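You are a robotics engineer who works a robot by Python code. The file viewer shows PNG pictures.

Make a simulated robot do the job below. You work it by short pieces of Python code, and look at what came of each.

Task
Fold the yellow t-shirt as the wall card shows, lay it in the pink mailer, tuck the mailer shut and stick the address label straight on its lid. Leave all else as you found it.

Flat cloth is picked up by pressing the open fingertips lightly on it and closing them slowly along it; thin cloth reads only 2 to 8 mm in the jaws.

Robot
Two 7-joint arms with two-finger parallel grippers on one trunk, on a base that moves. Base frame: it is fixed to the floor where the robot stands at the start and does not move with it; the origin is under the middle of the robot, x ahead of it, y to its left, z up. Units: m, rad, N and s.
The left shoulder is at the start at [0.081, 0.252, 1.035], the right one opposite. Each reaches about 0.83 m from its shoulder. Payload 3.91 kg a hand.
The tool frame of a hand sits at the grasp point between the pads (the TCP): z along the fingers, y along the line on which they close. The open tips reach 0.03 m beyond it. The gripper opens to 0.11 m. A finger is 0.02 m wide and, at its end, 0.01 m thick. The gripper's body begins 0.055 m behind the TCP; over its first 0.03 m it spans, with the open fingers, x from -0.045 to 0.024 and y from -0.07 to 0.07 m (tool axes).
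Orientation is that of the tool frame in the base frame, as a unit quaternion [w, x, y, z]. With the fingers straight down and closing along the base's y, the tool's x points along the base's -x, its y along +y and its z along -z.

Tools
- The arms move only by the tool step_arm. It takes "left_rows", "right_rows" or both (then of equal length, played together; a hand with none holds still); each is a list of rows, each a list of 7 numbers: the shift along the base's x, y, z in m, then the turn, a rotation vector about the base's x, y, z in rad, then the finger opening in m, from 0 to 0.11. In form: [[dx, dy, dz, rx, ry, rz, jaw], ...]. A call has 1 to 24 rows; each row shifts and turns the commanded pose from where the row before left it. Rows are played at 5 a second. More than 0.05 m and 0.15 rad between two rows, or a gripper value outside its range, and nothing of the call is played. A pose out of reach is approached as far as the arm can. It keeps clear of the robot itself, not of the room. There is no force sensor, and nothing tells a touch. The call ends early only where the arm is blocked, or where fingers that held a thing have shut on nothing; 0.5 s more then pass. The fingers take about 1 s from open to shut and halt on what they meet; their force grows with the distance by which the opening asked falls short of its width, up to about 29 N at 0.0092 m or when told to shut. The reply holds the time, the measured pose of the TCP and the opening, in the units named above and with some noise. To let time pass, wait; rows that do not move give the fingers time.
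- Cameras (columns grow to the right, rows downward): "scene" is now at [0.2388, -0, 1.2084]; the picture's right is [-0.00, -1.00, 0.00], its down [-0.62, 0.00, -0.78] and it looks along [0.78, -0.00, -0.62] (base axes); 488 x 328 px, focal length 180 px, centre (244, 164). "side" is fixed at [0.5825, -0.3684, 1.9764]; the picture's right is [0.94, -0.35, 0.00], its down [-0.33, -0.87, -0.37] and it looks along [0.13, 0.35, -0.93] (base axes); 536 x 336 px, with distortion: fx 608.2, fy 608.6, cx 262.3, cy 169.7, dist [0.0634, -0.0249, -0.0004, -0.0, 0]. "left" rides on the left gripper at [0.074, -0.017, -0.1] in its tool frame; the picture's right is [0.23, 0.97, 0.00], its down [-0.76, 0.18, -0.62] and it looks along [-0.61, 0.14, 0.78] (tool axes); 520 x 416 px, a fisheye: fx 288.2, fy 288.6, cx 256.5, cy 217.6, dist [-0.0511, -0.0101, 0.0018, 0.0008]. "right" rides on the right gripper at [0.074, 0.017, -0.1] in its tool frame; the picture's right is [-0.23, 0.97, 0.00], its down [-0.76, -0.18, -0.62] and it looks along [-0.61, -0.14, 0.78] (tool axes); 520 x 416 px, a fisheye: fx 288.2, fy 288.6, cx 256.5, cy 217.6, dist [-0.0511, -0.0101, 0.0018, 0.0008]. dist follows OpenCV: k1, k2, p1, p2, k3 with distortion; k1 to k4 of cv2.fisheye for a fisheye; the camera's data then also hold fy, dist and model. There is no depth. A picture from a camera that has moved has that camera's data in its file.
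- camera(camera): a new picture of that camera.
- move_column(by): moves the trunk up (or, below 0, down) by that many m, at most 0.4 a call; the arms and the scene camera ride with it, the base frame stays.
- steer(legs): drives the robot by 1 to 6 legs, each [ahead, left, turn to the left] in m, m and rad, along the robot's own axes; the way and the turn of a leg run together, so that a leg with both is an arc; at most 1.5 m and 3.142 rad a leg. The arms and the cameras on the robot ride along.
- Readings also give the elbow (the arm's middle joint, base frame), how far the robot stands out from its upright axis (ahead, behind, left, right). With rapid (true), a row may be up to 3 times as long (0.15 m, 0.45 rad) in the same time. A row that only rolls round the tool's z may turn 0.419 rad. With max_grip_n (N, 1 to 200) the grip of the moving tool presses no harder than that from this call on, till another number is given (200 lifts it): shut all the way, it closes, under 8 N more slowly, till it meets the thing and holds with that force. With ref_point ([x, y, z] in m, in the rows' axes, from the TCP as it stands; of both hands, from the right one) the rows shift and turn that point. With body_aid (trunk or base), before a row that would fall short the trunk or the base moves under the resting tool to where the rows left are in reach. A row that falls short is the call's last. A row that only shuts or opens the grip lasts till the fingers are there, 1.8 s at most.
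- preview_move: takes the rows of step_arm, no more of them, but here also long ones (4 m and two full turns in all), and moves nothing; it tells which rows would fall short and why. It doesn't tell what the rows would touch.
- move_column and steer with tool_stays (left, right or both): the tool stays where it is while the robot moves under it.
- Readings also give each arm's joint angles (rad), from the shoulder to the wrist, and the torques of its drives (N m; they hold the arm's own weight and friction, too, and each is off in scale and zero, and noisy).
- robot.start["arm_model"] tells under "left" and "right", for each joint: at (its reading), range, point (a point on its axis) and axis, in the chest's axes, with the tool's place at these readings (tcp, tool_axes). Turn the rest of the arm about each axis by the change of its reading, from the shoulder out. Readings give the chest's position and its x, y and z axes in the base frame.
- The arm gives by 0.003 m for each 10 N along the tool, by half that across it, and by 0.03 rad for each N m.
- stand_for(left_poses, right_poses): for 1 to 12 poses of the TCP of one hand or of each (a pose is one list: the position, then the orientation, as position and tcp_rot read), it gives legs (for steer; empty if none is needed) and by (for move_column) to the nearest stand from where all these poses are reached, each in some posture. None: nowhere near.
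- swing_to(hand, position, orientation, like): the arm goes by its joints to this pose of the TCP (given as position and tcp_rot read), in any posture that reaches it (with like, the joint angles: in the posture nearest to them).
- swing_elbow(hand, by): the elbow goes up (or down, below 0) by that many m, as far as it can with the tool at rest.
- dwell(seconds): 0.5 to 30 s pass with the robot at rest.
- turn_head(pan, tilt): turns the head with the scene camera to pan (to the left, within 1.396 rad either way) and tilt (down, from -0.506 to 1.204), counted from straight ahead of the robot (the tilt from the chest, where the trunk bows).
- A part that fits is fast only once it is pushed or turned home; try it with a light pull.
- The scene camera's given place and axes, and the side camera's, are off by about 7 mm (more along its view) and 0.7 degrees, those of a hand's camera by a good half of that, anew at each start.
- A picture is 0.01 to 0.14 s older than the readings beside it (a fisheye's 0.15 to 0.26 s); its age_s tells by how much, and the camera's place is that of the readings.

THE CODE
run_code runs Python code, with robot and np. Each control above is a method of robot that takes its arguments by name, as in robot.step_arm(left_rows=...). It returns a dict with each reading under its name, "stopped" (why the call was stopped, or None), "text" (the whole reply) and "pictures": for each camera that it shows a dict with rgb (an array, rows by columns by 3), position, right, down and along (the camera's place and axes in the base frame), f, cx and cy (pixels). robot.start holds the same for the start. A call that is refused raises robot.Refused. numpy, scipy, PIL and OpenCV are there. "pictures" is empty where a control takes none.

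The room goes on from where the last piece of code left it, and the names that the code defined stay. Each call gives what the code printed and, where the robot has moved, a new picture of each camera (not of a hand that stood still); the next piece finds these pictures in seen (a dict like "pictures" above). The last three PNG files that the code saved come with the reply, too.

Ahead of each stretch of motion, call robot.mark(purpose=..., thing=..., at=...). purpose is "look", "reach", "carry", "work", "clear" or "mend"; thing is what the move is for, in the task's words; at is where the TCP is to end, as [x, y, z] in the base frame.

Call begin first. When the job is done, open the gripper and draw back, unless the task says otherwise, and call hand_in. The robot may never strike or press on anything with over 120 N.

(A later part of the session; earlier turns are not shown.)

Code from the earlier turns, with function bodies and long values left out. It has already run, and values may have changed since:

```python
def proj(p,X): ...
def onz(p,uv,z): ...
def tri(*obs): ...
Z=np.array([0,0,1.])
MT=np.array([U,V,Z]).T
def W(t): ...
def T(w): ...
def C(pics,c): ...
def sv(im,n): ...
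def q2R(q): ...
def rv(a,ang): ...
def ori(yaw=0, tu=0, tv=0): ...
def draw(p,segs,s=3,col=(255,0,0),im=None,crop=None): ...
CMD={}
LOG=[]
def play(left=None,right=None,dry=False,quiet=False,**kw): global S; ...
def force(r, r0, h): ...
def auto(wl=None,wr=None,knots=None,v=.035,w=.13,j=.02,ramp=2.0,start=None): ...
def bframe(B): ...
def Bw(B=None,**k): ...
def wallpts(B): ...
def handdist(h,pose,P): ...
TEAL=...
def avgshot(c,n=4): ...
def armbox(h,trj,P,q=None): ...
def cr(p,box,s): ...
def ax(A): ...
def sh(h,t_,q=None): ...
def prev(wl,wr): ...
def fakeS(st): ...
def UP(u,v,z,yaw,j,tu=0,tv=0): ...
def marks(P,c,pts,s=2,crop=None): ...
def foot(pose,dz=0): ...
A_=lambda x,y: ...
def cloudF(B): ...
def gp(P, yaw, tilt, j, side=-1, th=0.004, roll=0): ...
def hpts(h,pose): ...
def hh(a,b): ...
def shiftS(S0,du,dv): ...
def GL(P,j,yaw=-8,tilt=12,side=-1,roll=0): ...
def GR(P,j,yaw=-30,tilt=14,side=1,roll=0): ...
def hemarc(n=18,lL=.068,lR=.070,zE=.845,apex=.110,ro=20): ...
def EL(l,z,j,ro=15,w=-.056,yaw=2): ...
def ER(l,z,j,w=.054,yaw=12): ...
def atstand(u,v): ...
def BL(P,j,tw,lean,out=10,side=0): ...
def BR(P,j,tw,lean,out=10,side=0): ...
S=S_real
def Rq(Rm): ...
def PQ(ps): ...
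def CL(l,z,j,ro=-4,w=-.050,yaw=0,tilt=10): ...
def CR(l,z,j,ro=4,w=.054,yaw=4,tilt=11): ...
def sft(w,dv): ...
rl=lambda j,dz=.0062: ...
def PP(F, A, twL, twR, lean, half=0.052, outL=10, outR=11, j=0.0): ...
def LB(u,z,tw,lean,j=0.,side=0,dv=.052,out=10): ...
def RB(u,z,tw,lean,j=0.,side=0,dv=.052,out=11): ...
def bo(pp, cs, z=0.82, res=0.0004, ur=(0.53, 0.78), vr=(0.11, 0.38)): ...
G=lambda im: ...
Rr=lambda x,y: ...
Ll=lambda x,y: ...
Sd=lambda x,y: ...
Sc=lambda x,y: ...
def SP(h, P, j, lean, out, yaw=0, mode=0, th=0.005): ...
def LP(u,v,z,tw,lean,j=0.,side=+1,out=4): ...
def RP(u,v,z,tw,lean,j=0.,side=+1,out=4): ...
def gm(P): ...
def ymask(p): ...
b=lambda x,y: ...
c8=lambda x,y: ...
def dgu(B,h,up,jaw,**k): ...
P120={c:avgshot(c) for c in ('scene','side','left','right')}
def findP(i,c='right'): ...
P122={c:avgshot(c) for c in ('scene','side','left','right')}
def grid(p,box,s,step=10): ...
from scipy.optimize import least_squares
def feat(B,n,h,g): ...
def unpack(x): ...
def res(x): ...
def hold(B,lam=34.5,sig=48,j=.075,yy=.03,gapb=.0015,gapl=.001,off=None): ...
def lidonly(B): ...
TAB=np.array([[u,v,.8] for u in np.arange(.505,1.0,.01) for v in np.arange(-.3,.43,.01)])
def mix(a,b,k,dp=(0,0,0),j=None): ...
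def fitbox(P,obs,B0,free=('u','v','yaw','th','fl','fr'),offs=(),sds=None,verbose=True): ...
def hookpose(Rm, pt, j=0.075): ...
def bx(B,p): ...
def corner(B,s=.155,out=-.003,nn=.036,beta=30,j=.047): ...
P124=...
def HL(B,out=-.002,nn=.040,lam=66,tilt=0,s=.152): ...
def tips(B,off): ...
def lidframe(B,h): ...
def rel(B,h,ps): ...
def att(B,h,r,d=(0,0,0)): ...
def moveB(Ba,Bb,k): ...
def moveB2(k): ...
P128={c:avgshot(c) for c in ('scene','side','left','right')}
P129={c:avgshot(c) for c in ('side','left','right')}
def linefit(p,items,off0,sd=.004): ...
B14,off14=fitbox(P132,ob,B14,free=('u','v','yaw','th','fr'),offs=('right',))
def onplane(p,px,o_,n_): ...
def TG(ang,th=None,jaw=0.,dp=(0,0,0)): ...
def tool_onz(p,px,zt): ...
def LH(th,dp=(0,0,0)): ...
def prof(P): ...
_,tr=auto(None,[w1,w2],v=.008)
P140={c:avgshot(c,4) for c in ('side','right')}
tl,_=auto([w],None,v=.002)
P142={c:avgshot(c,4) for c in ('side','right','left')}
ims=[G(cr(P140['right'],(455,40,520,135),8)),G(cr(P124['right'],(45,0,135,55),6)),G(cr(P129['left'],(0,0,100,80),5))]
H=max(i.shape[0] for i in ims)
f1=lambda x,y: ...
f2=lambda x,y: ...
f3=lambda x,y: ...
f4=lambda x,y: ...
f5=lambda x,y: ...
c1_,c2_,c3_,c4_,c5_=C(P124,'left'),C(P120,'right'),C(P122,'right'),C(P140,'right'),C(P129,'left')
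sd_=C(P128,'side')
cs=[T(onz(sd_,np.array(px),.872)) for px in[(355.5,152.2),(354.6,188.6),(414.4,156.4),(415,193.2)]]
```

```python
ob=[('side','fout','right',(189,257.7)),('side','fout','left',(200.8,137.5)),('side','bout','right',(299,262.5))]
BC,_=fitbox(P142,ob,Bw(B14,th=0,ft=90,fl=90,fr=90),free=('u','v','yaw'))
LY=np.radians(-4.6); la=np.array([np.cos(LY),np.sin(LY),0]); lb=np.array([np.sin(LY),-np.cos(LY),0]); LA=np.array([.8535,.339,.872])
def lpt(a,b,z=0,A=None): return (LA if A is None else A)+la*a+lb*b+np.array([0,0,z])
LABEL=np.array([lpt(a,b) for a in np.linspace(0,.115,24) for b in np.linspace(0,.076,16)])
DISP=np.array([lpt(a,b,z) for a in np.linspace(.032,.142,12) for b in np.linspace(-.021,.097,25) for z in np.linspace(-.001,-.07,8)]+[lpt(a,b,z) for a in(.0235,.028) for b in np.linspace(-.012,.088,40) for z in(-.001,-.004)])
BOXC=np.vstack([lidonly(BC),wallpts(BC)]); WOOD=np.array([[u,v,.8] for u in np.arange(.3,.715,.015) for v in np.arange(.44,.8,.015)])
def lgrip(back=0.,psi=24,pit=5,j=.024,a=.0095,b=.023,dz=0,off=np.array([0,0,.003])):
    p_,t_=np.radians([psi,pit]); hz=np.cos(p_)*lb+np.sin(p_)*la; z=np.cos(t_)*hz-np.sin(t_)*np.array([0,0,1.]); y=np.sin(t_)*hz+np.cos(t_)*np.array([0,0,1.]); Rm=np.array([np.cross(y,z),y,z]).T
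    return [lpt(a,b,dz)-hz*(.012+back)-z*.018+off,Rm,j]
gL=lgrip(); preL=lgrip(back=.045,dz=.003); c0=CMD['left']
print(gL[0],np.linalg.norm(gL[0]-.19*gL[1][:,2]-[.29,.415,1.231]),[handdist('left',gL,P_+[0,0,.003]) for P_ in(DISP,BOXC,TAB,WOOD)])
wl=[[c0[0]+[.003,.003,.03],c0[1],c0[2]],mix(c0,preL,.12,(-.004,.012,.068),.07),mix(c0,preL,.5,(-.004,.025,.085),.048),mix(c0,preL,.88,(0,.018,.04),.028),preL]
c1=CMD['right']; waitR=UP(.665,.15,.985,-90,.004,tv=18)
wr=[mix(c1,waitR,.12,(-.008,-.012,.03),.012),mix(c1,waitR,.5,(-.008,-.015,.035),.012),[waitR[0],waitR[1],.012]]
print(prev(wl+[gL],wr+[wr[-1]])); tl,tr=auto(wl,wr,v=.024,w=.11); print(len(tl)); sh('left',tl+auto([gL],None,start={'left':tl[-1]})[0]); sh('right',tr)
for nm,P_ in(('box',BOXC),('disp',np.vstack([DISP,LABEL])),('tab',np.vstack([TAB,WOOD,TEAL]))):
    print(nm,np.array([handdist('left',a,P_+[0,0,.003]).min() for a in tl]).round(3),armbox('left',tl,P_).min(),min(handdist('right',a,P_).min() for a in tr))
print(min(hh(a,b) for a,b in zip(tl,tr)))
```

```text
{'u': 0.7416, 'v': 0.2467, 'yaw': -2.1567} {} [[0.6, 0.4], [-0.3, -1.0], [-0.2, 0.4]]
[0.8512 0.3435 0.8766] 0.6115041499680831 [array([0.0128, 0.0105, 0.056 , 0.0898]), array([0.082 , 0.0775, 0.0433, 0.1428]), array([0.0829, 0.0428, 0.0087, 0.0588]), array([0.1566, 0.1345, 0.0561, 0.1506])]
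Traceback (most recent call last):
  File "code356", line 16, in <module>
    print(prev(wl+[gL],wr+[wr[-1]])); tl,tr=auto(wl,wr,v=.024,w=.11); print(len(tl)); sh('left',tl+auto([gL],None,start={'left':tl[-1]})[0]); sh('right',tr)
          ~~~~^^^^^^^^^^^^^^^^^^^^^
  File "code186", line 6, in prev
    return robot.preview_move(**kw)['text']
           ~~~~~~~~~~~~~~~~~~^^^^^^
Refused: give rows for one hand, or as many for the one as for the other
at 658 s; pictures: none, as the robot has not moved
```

```python
print(prev(wl+[gL],None),prev(None,wr)); tl,tr=auto(wl,wr,v=.024,w=.11); print(len(tl)); sh('left',tl+auto([gL],None,start={'left':tl[-1]})[0]); sh('right',tr)
for nm,P_ in(('box',BOXC),('disp',np.vstack([DISP,LABEL])),('tab',np.vstack([TAB,WOOD,TEAL]))):
    print(nm,np.array([handdist('left',a,P_+[0,0,.003]).min() for a in tl]).round(3),armbox('left',tl,P_).min(),min(handdist('right',a,P_).min() for a in tr))
print(min(hh(a,b) for a,b in zip(tl,tr)))
```

```text
every row is in reach every row is in reach
18
   left 22 err 0.0001 mg 0.47 (row 3 j6) step 0.07 q [ 1.    0.44 -0.91  0.77 -0.58  1.07 -0.36]
   right 18 err 0.0001 mg 0.23 (row 7 j4) step 0.20 q [ 1.3   0.44 -1.17  1.95 -1.91  1.56 -0.17]
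box [0.003 0.004 0.005 0.019 0.026 0.034 0.042 0.048 0.055 0.06  0.064 0.066 0.067 0.069 0.072 0.07  0.063 0.06 ] 0.061 0.0178
disp [0.026 0.035 0.046 0.057 0.06  0.064 0.068 0.071 0.069 0.066 0.064 0.059 0.051 0.044 0.037 0.028 0.024 0.024] 0.061 0.2104
tab [0.02  0.039 0.06  0.078 0.087 0.094 0.097 0.096 0.094 0.093 0.089 0.084 0.077 0.068 0.058 0.042 0.024 0.014] 0.06 0.0381
0.1829
at 658 s; pictures: scene, side
```

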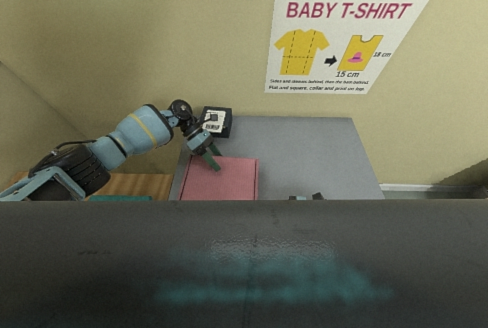

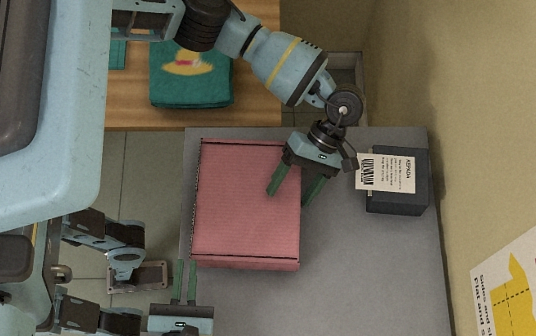

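```python
robot.mark(purpose='clear',thing='pink mailer',at=[float(x) for x in W(wl[0][0])])
t0_,_=auto([wl[0]],None,v=.012); play(t0_)
P143={c:avgshot(c,4) for c in ('side','right')}
sv(np.hstack([grid(P143['right'],(230,60,520,260),3,20),grid(P143['side'],(170,120,370,320),3,20)]),'a.png')
```

```text
left [0.7353 0.2739 0.8956] off [0.8 0.4 1. ] rot [0.1 0.1 0.1] gap 0.0748 q [ 1.3   0.42 -1.27  1.08 -1.16  1.52 -0.9 ] tau [18.24, -0.49, 6.29, 1.39, 0.9, -0.06, -0.13] elb [0.56 0.53 1.08]
at 660 s; pictures: scene, left, side, a.png
```

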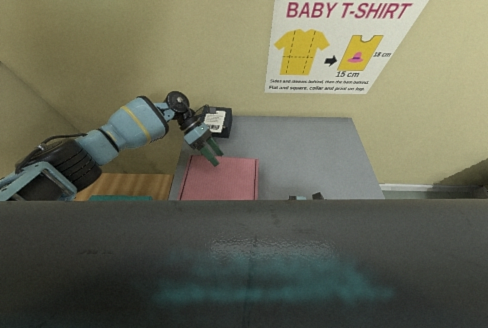

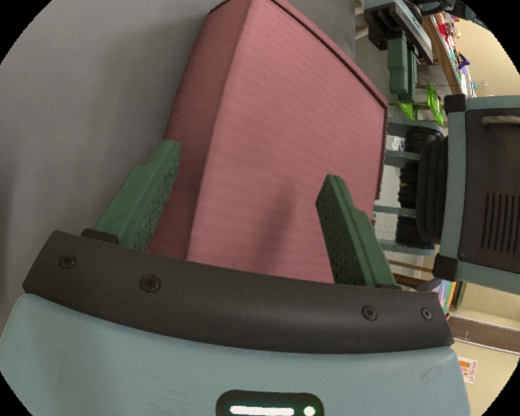

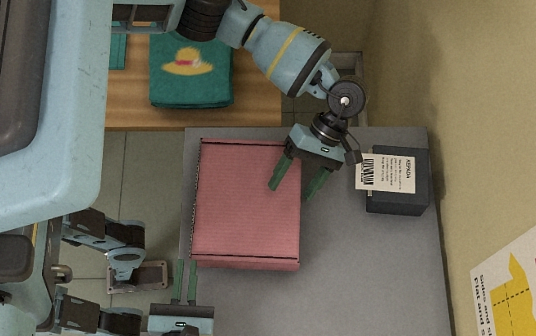

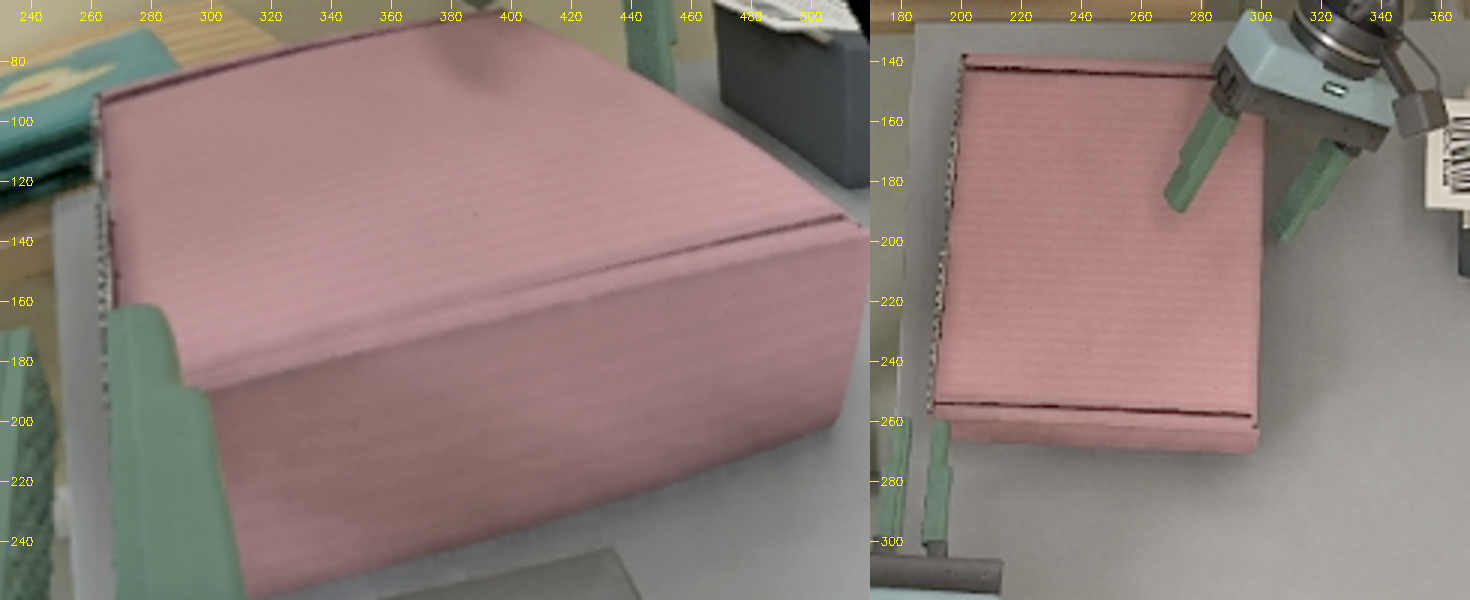

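```python
tl,tr=auto(wl[1:],wr,v=.024,w=.11)
robot.mark(purpose='reach',thing='address label',at=[float(x) for x in W(gL[0])])
play(tl,tr)
P144={c:avgshot(c,4) for c in ('side','right','left','scene')}
lo=[W(np.array([lpt(a,b,.003) for a,b in[(0,0),(0,.076),(.115,.076),(.115,0),(0,0)]])),W(np.array([lpt(.0235,-.012,.002),lpt(.0235,.088,.002)]))]
sv(np.hstack([grid(P144['left'],(130,60,400,260),3,20),G(draw(C(P144,'left'),lo,3,crop=(130,60,400,260)))]),'a.png')
sv(np.hstack([grid(P144['side'],(300,70,440,220),5,20),grid(P144['scene'],(150,80,244,174),8,10)[:750]]),'b.png')
```

```text
left [0.8361 0.3868 0.8797] off [-0.1  0.9  0.1] rot [ 0.3  0.1 -0.1] gap 0.0231 q [ 0.98  0.54 -0.9   0.83 -0.55  1.11 -0.36] tau [16.98, 3.67, 4.68, 2.62, 0.94, 0.2, -0.13] elb [0.49 0.57 1.02]
right [0.6643 0.1511 0.9839] off [-0.7  1.1 -1.1] rot [0.  0.1 0.1] gap 0.0119 q [ 1.28  0.44 -1.16  1.95 -1.92  1.58 -0.18] tau [20.01, 2.66, 3.59, 2.18, -0.09, -0.49, 0.07] elb [ 0.58 -0.19  1.08]
at 664 s; pictures: scene, right, left, side, a.png, b.png
```

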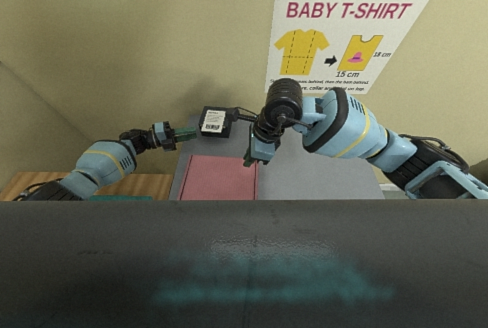

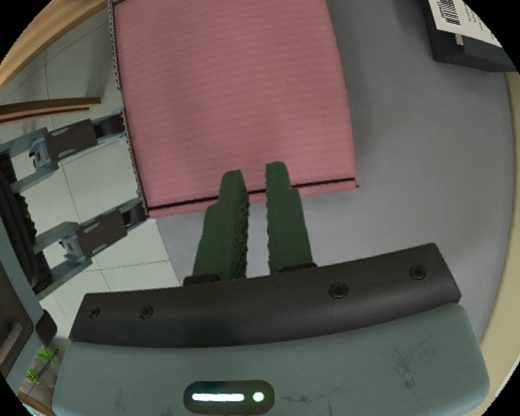

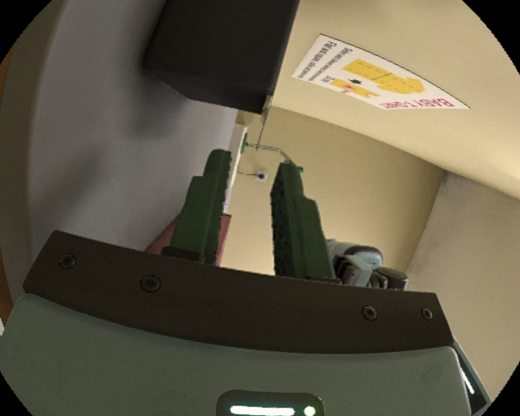

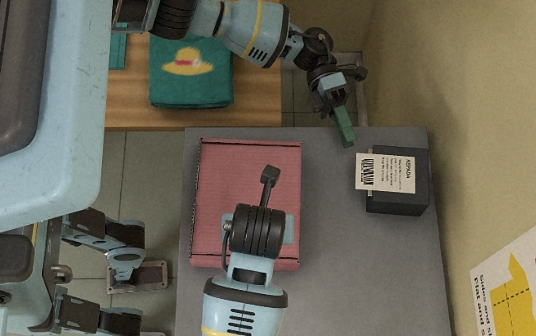

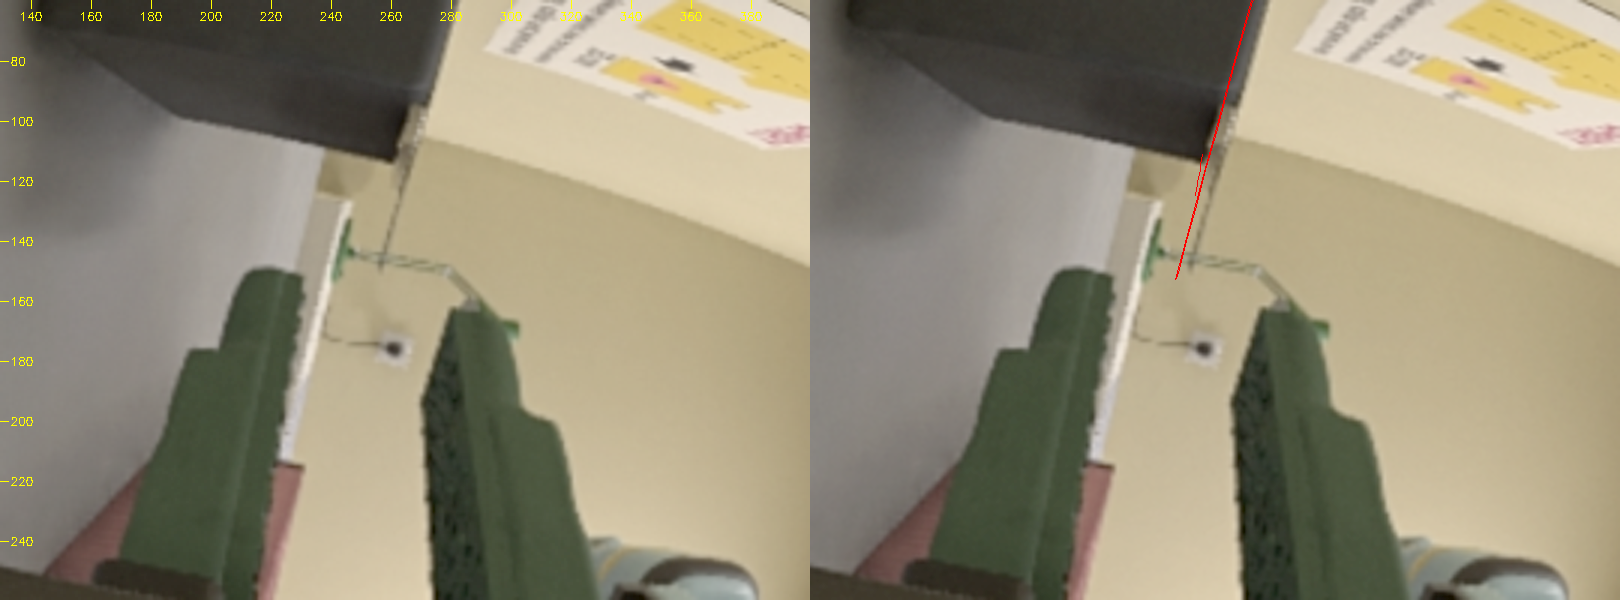

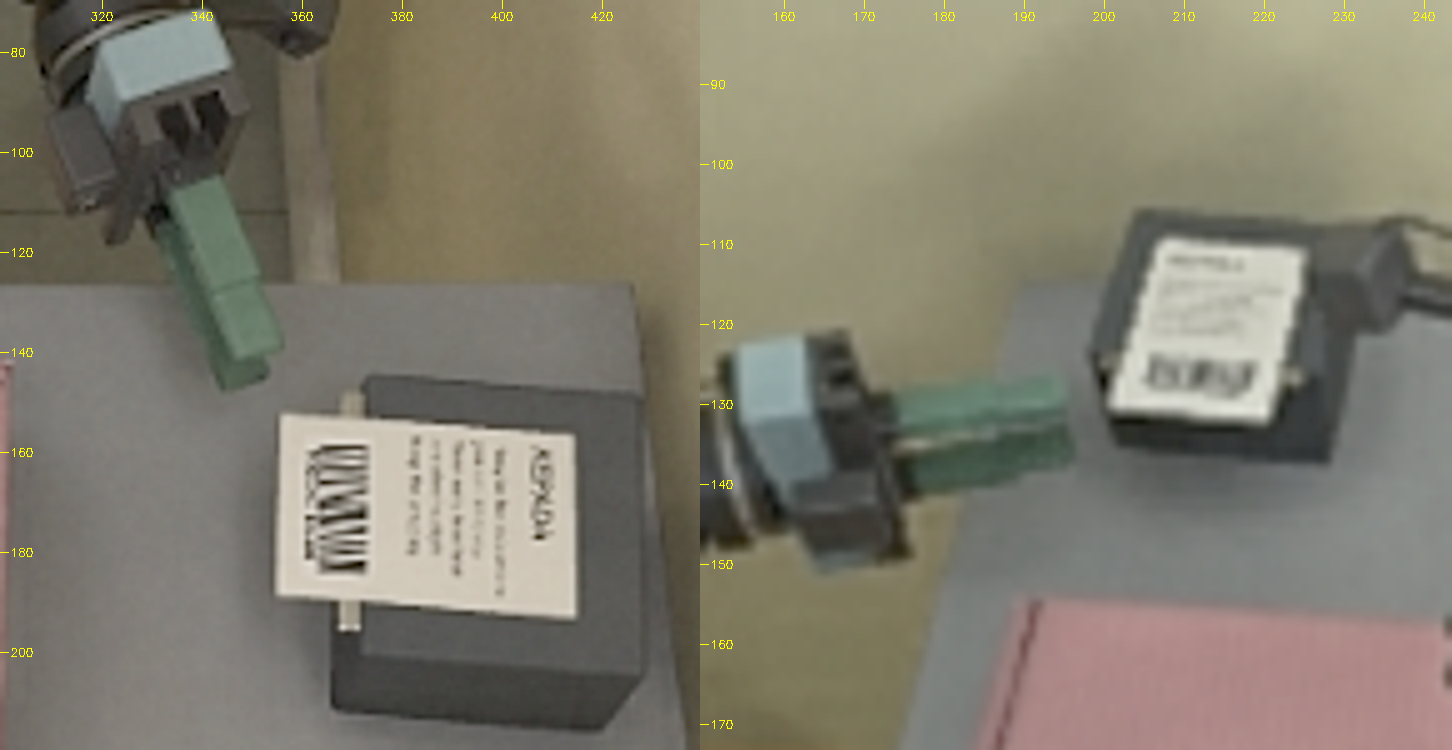

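```python
pl_=C(P144,'left'); sd_=C(P144,'side')
pt=T(S['left_position']); Rt=MT.T@q2R(S['left_tcp_rot']); j=S['left_finger_gap']
# label height in the left hand's frame
from scipy.optimize import brentq
for a,b,px in[(0,0,(256.5,149)),(.02,0,(265,116))]:
    r_=least_squares(lambda x:proj(pl_,W(lpt(a+x[1],b,x[0])))-np.array(px),[0,0],x_scale=.001); print('dz,da',r_.x.round(4))
Ls=cs[0]; print('label NL by side',Ls)
tipsm=[pt+Rt@[x,j/2+.009,.029]-[0,0,.0053] for x in(-.01,.01)]
for q,px in zip(tipsm,[(346.3,141.7),(356.5,139)]):
    m=T(onz(sd_,np.array(px),q[2])); print('model',q.round(4),'seen',m.round(4),'seen a,b from label',((m-Ls)@la).round(4),((m-Ls)@lb).round(4),'model a,b',((q-LA)@la).round(4),((q-LA)@lb).round(4))
sv(draw(sd_,[W(f_) for f_ in foot([pt-[0,0,.0053],Rt,j])],s=10,crop=(330,120,380,165)),'a.png')
```

```text
dz,da [0.0053 0.0029]
dz,da [0.0051 0.0027]
label NL by side [0.8532 0.3428 0.872 ]
model [0.8369 0.3545 0.8922] seen [0.8331 0.3562 0.8922] seen a,b from label -0.0211 -0.0118 model a,b -0.0178 -0.0141
model [0.8557 0.3611 0.8922] seen [0.8533 0.3621 0.8922] seen a,b from label -0.0015 -0.0193 model a,b 0.0005 -0.0222
at 664 s; pictures: a.png
```

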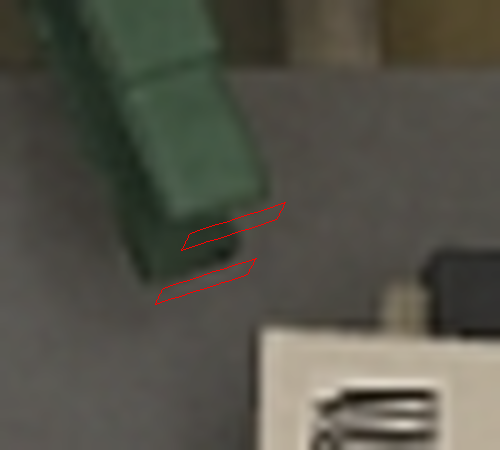

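```python
offL=la*.0027-lb*.0026+np.array([0,0,.0053])
gL=lgrip(off=offL,j=.014); mid=lgrip(off=offL,back=.02,j=.02)
print(prev([mid,gL],None),handdist('left',gL,DISP+offL),handdist('left',gL,TAB+offL))
tl,_=auto([mid,gL],None,v=.010); r=play(tl)
P145={c:avgshot(c,3) for c in ('side','left')}
sv(np.hstack([grid(P145['left'],(170,60,350,260),4,20),grid(P145['side'],(330,110,430,210),8,20)]),'a.png')
```

```text
every row is in reach [0.0084 0.0065 0.056  0.0898] [0.078  0.0478 0.0087 0.0588]
left [0.8539 0.3464 0.8795] off [-0.2  0.5  0.6] rot [ 0.2 -0.  -0.2] gap 0.0141 q [ 1.02  0.44 -0.92  0.76 -0.57  1.08 -0.36] tau [17.51, 2.53, 4.72, 2.44, 0.94, 0.19, -0.07] elb [0.51 0.55 1.02]
at 665 s; pictures: scene, left, side, a.png
```

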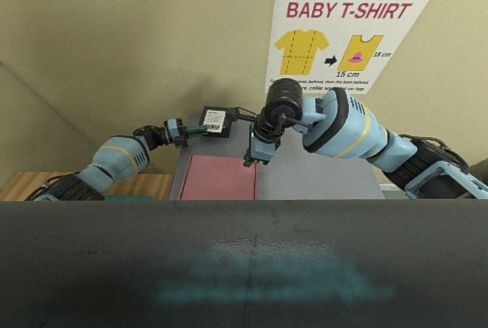

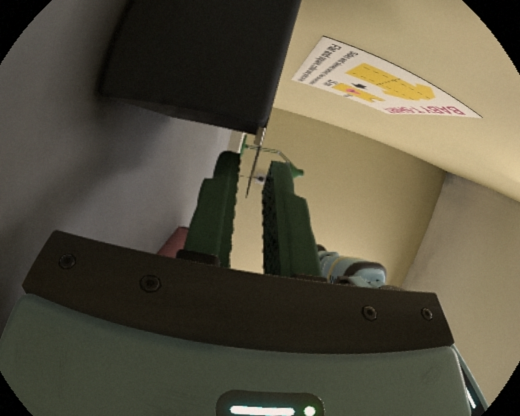

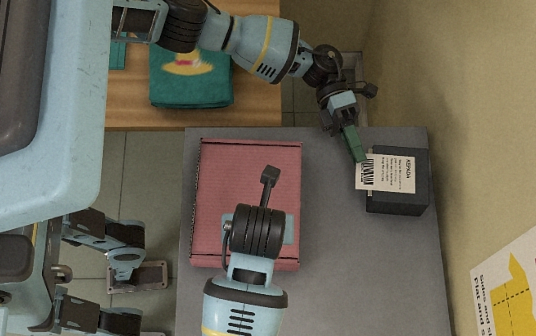

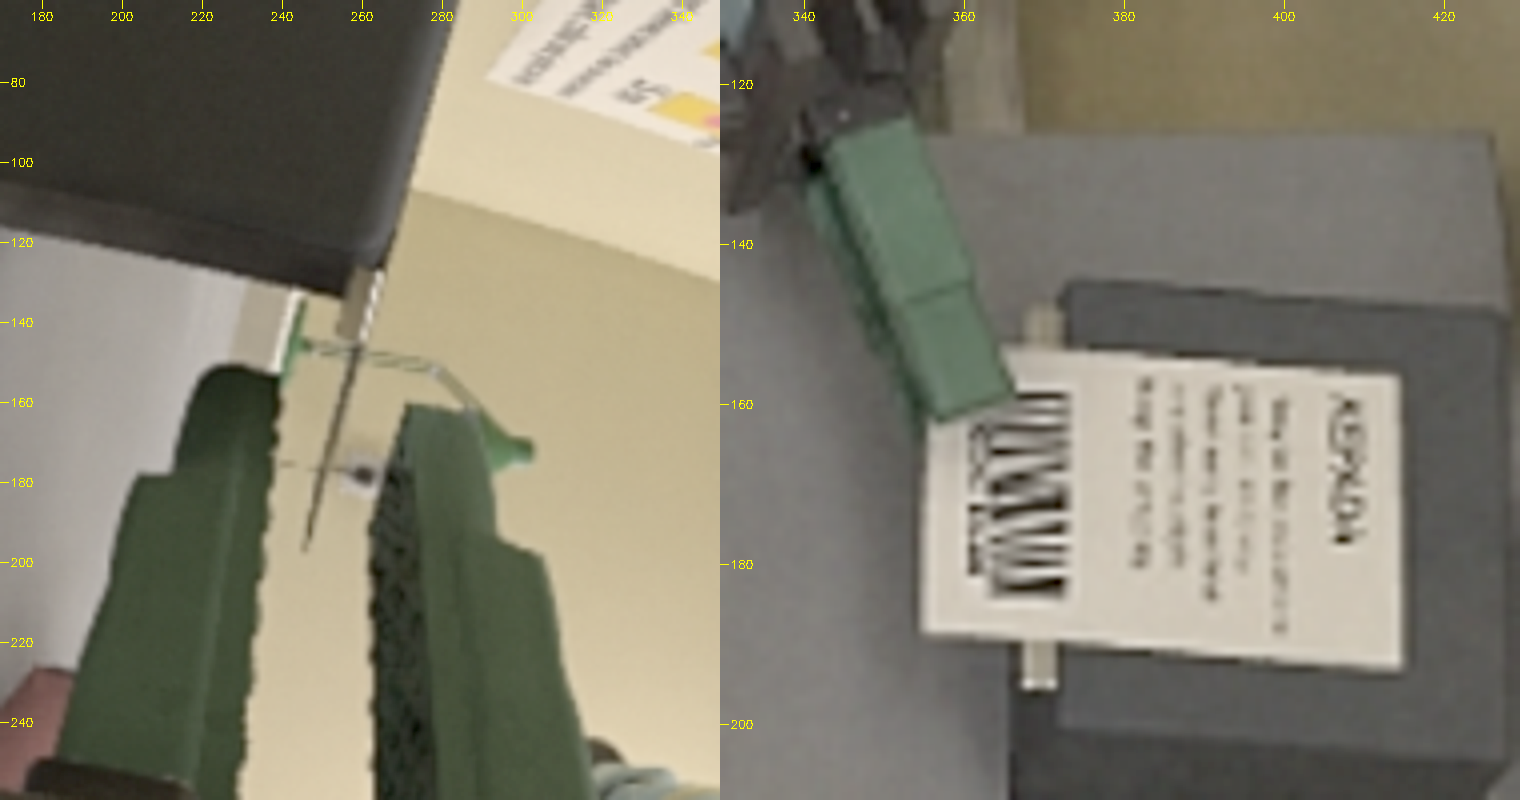

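```python
g0=[gL[0],gL[1],0.]; r=play([g0]); print('gap',r['left_finger_gap']); Sg=r
def peel(deg,dp=(0,0,0)):
    piv=lpt(.115,0)+offL; Rr=rv(-lb,np.radians(deg))
    if (Rr@(-la))[2]<0: Rr=Rr.T
    return [piv+Rr@(g0[0]-piv)+la*dp[0]+lb*dp[1]+[0,0,dp[2]],Rr@g0[1],0.]
robot.mark(purpose='work',thing='address label, peel it off the dispenser',at=[float(x) for x in W(peel(20,(.008,0,.02))[0])])
tl,_=auto([peel(3,(.0005,0,.0005)),peel(7,(.0015,0,.001))],None,v=.005); r=play(tl); print(force(r,Sg,'left'))
P146={c:avgshot(c,3) for c in ('side','left','scene','right')}
sv(np.hstack([grid(P146['left'],(170,0,380,230),4,20)[:800],grid(P146['side'],(330,110,430,210),8,20)]),'a.png')
```

```text
left [0.8541 0.3465 0.8814] off [-0.   0.6  2.5] rot [ 0.  -0.3 -0.2] gap 0.0001 q [ 1.02  0.44 -0.92  0.76 -0.56  1.08 -0.36] tau [14.85, 2.64, 3.37, 1.91, 0.42, -0.04, -0.02] elb [0.51 0.55 1.02]
gap 0.0001
left [0.8568 0.3459 0.8945] off [0.2 0.2 0.3] rot [ 0.1  0.1 -0.1] gap 0.0 q [ 1.05  0.49 -0.97  0.85 -0.58  1.02 -0.17] tau [18.08, 2.52, 5.33, 2.34, 1.02, 0.16, -0.07] elb [0.51 0.56 1.03]
[-2.2 -0.3 -4.2]
at 667 s; pictures: scene, left, side, a.png
```

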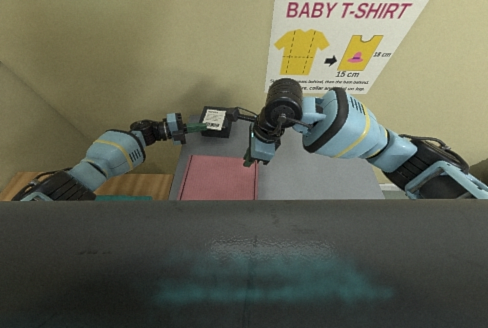

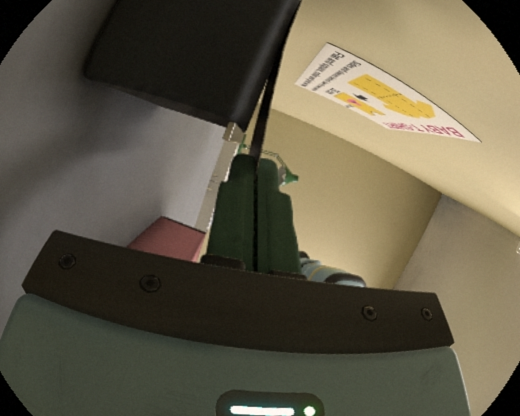

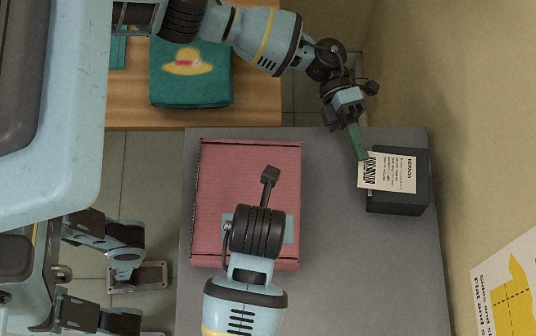

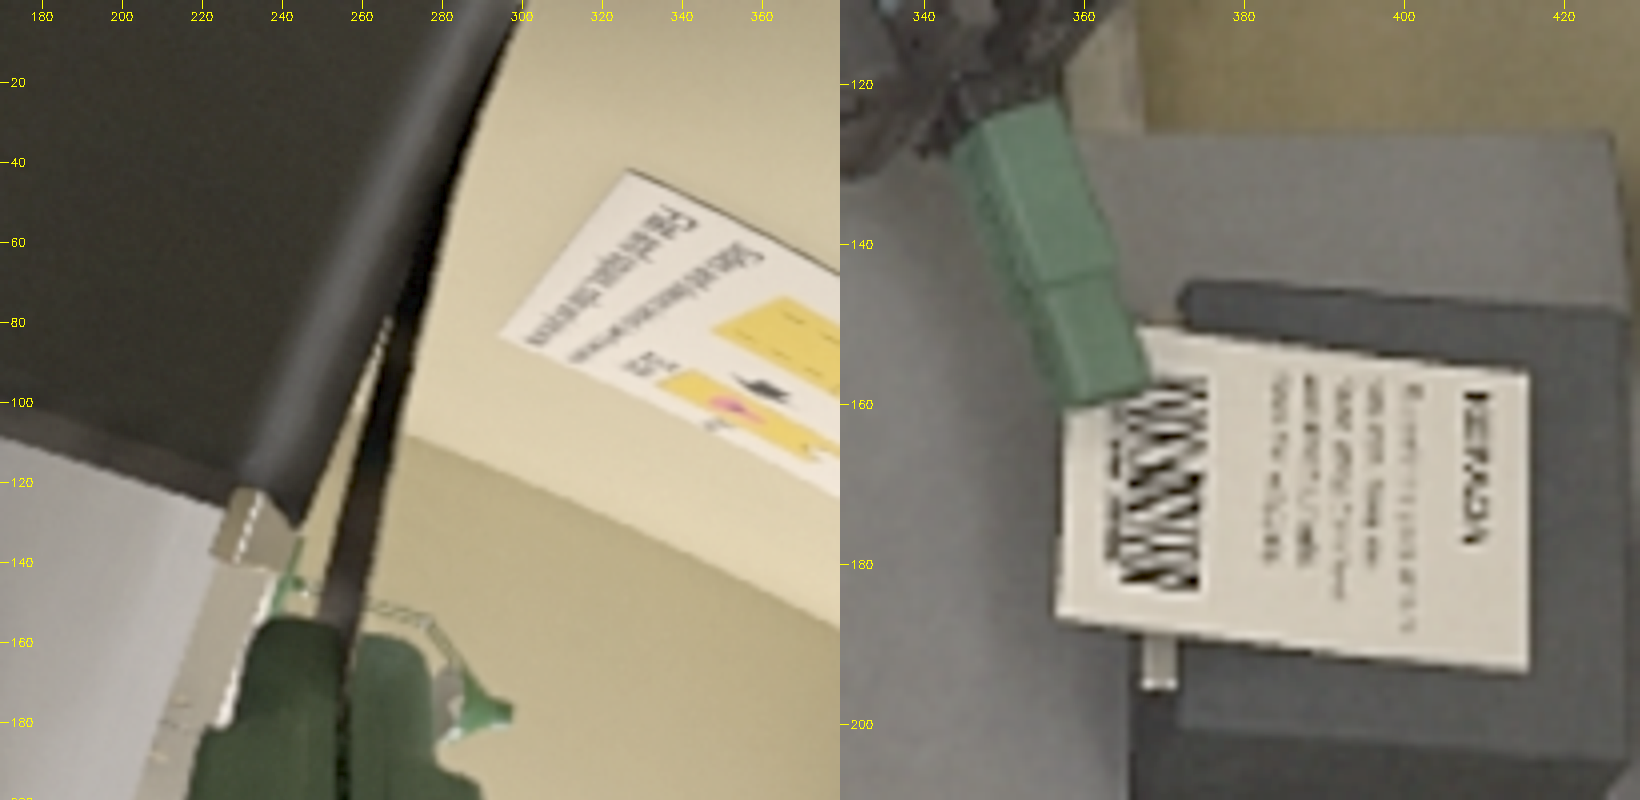

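```python
S1=S
tl,_=auto([peel(11,(.002,0,.006)),peel(14,(.001,0,.016)),peel(16,(-.003,0,.028))],None,v=.008); r=play(tl); print(force(r,S1,'left'))
P147={c:avgshot(c,3) for c in ('side','left','scene','right')}
sv(np.hstack([grid(P147['left'],(150,0,380,230),3,20),grid(P147['side'],(325,100,440,215),6,20)]),'a.png')
sv(np.hstack([grid(P147['scene'],(170,85,250,145),10,10),grid(P147['right'],(400,0,520,100),6,20)]),'b.png')
```

```text
left [0.8564 0.346  0.9398] off [0.3 0.2 0.6] rot [-0.1  0.2  0.1] gap 0.0 q [ 1.12  0.6  -1.05  1.04 -0.61  0.93  0.14] tau [17.08, 2.99, 6.45, 2.0, 0.98, 0.04, -0.15] elb [0.51 0.59 1.06]
[ 0.1 -1.   0.3]
at 669 s; pictures: scene, left, side, a.png, b.png
```

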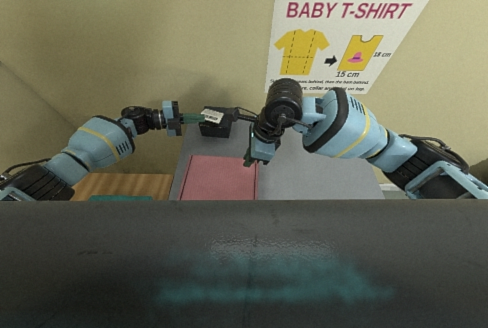

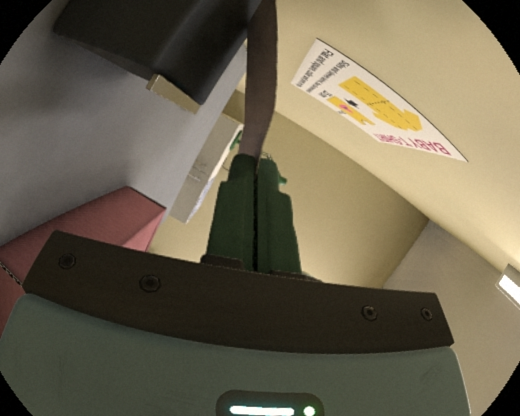

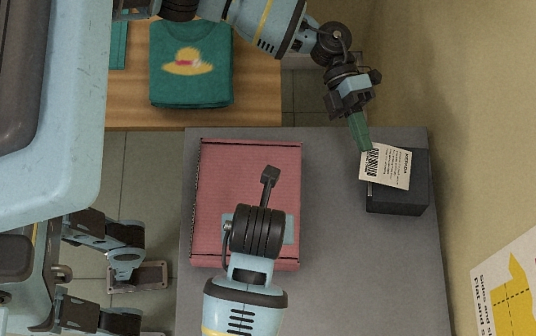

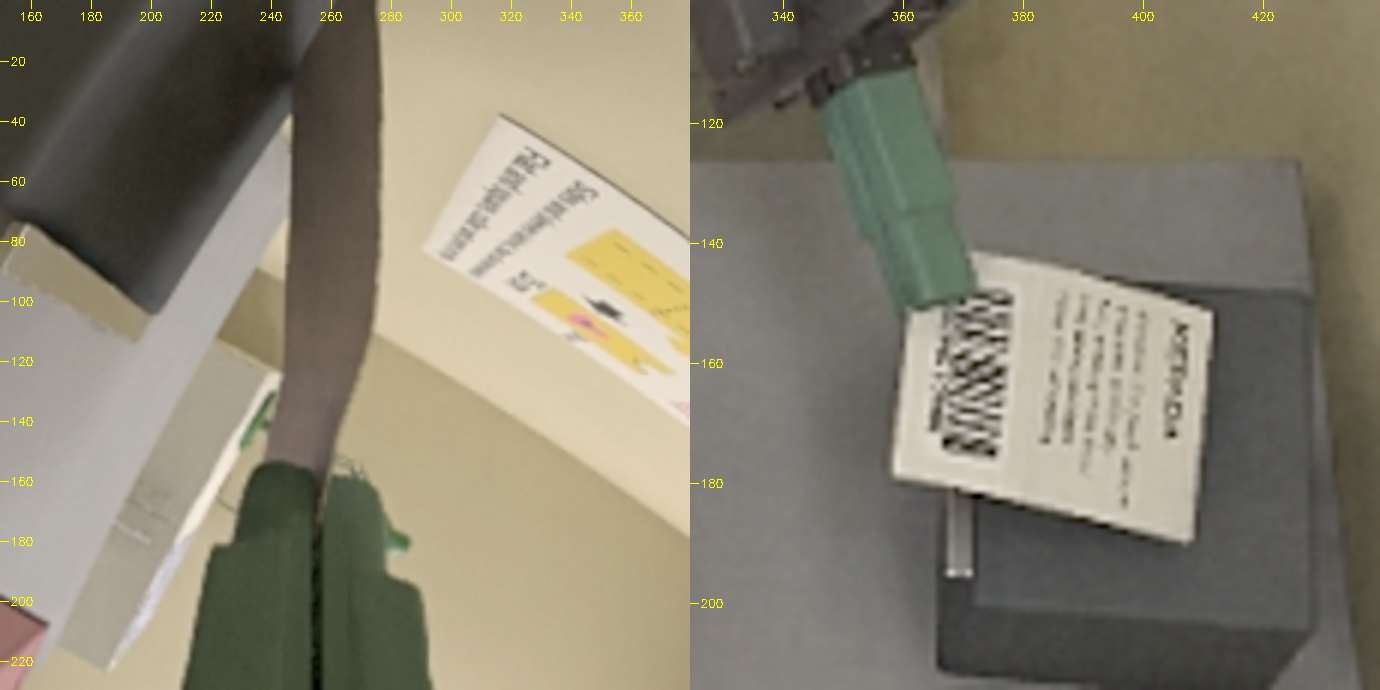

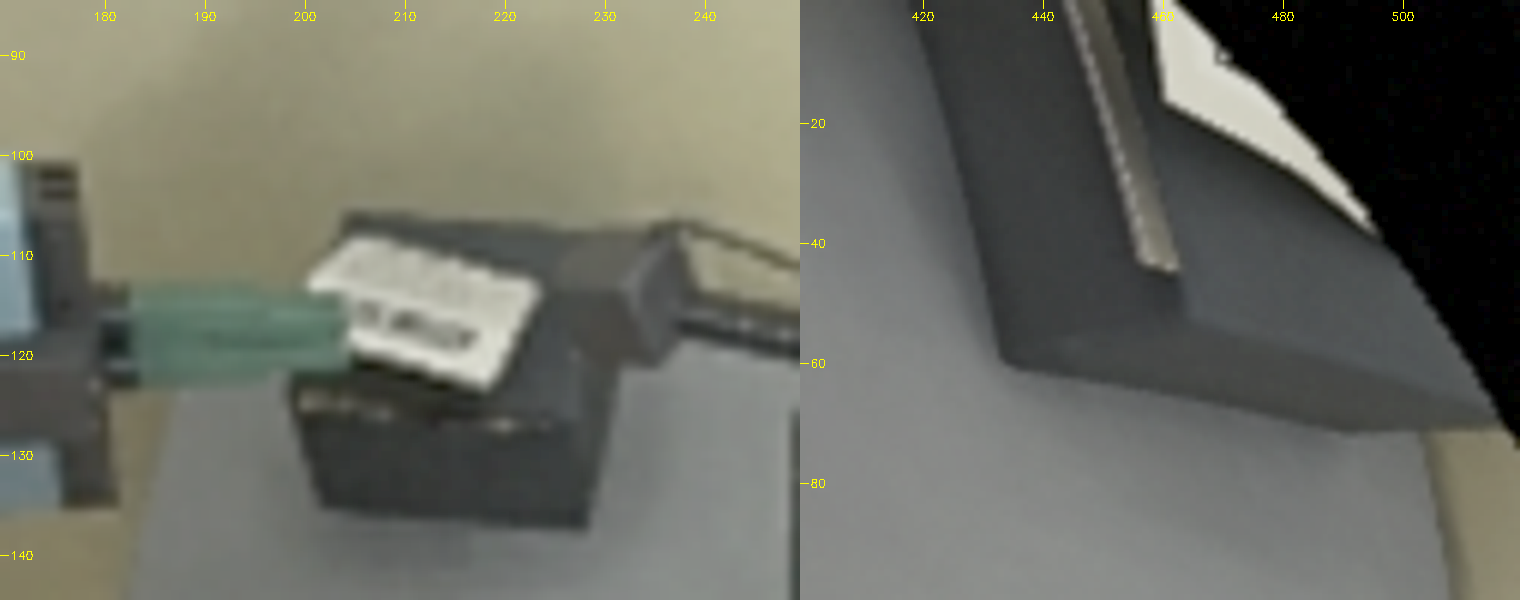

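```python
Rg=MT.T@q2R(Sg['left_tcp_rot']); pg_=gL[0]
nT=np.array([0,1.,0]); aT=Rg.T@la; aT[1]=0; aT/=np.linalg.norm(aT); bT=np.cross(aT,nT)
if bT@(Rg.T@lb)<0: bT=-bT
AT=Rg.T@(LA+offL-pg_); AT[1]=0; print(aT.round(3),bT.round(3),AT.round(4))
pt=T(S['left_position'])-offL; Rt=MT.T@q2R(S['left_tcp_rot'])
sd_,sc_,rr_=C(P147,'side'),C(P147,'scene'),C(P147,'right')
NRm=pt+Rt@(AT+bT*.076); print('NR model',NRm.round(4),'seen',T(onz(sd_,np.array([358.3,178.6]),NRm[2])).round(4),T(tri((sd_,np.array([358.3,178.6])),(rr_,np.array([460.5,16.5])))[0]).round(4))
b_=Rt@bT; print('b axis',b_.round(3),'yaw',np.degrees(np.arctan2(b_[0],-b_[1])))
for zf in(.874,.88,.886):
    FR=T(onz(sd_,np.array([408.3,190]),zf)); FL=T(onz(sd_,np.array([411.8,151.3]),zf-.076*b_[2])); d=FR-FL; print(zf,FR.round(4),np.linalg.norm(d).round(4),np.degrees(np.arctan2(d[0],-d[1])).round(1),'len',np.linalg.norm(FR-NRm).round(4),'in label frame',((FR-NRm)@Rt@np.array([aT,bT,nT]).T).round(4))
def lpose(gam,x,y,h,yaw=0,B=None,j=0.):
    # label's near edge centre at box (x,y), h above the lid; first strip sloping down toward the hinge by gam
    B=BC if B is None else B; o,Rb=bframe(B); Rb=rv(Z,np.radians(yaw))@Rb; g=np.radians(gam)
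    a_=Rb@[np.cos(g),0,-np.sin(g)]; n_=Rb@[np.sin(g),0,np.cos(g)]; b_=Rb@[0,-1,0]; Rm=np.array([a_,b_,n_]).T@np.array([aT,bT,nT])
    return [bx(B,[x,y,h])-Rm@(AT+bT*.038)+OFFP,Rm,j]
OFFP=np.array([0,-.002,.003])
for gam,x,h in[(32,-.125,.085),(32,-.127,.072),(42,-.139,.058),(50,-.144,.049),(55,-.145,.044),(58,-.146,.041)]:
    a=lpose(gam,x,0,h); print(gam,a[0].round(3),handdist('left',a,BOXC+OFFP),handdist('left',a,np.vstack([TAB,TEAL])+OFFP).min())
```

```text
[0.915 0.    0.403] [-0.403  0.     0.915] [0.0007 0.     0.0052]
NR model [0.8482 0.2636 0.9276] seen [0.8468 0.2655 0.9276] [0.8474 0.2645 0.9226]
b axis [-0.098 -0.992 -0.076] yaw -5.65667883066168
0.874 [0.95   0.2633 0.874 ] 0.0797 -8.6 len 0.1151 in label frame [ 0.1133 -0.0057 -0.0196]
0.88 [0.9485 0.2612 0.88  ] 0.0793 -8.6 len 0.1111 in label frame [ 0.1101 -0.0039 -0.0142]
0.886 [0.947 0.259 0.886] 0.0788 -8.6 len 0.1074 in label frame [ 0.107  -0.002  -0.0087]
32 [0.616 0.292 0.953] [0.0752 0.0637 0.0272 0.0487] 0.083
32 [0.614 0.292 0.94 ] [0.0622 0.0507 0.0143 0.0395] 0.0719
42 [0.602 0.292 0.927] [0.0456 0.037  0.0081 0.0302] 0.0552
50 [0.598 0.293 0.918] [0.0348 0.0284 0.0063 0.026 ] 0.0468
55 [0.597 0.293 0.913] [0.0289 0.0232 0.0068 0.0245] 0.0431
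58 [0.596 0.293 0.91 ] [0.0253 0.0201 0.0084 0.0239] 0.0411
at 669 s; pictures: none, as the robot has not moved
```

```python
def rpress(x,y,h,lean=25,j=0.,tu=0):
    o,Rb=bframe(BC); Rm=Rb@ori(-90,tu,lean); return [bx(BC,[x,y,h])-Rm@np.array([-.01,0,.03])+OFFR,Rm,j]
OFFR=np.array([-.001,-.002,-.001])
hov=lpose(30,-.125,0,.094); c0=CMD['left']
wl=[mix(c0,hov,.08,(0,0,.022)),mix(c0,hov,.5,(0,0,.028)),mix(c0,hov,.88,(0,0,.012)),hov]
wr=[rpress(-.065,-.078,.045,j=.004)]
print(prev(wl,None),prev(None,wr)); tl,tr=auto(wl,wr,v=.018,w=.08); print(len(tl)); sh('left',tl); sh('right',tr)
print(min(hh(a,b) for a,b in zip(tl,tr)),min(handdist('left',a,np.vstack([BOXC,DISP])).min() for a in tl),handdist('right',wr[0],BOXC))
print('press gap',hh(lpose(55,-.145,0,.044),rpress(-.062,-.012,0)),hh(lpose(42,-.139,0,.058),rpress(-.055,-.012,0)))
robot.mark(purpose='carry',thing='address label',at=[float(x) for x in W(lpose(55,-.145,0,.044)[0])])
tr=[[a[0],a[1],0.] for a in tr]
play(tl,tr)
P148={c:avgshot(c,3) for c in ('side','left','scene','right')}
sv(np.hstack([grid(P148['right'],(80,0,420,260),3,20),grid(P148['left'],(180,0,360,260),3,20)]),'a.png')
sv(np.hstack([grid(P148['side'],(180,120,320,280),5,10),grid(P148['scene'],(170,130,270,210),10,10)]),'b.png')
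```

```text
every row is in reach every row is in reach
17
   left 17 err 0.0001 mg 0.37 (row 16 j4) step 0.11 q [ 0.78  1.1  -1.17  2.14 -0.64  0.25  0.41]
   right 17 err 0.0000 mg 0.43 (row 0 j6) step 0.01 q [ 1.17  0.45 -1.16  1.9  -2.01  1.39 -0.23]
0.09 0.0379 [0.044  0.044  0.1087 0.1811]
press gap 0.0463 0.0352
left [0.6154 0.2923 0.9626] off [-0.6  0.4  0.2] rot [ 0.2  0.1 -0.1] gap 0.0 q [ 0.8   1.1  -1.19  2.14 -0.62  0.24  0.38] tau [8.52, 6.14, 6.08, 3.4, 0.42, -0.05, -0.12] elb [0.38 0.7  1.09]
right [0.6721 0.1666 0.9384] off [-0.5  1.  -1. ] rot [ 0.  -0.1  0.2] gap 0.0 q [ 1.17  0.44 -1.17  1.9  -2.01  1.39 -0.24] tau [19.5, 2.91, 3.64, 2.94, -0.02, -0.6, 0.07] elb [ 0.56 -0.2   1.05]
at 673 s; pictures: scene, right, left, side, a.png, b.png
```

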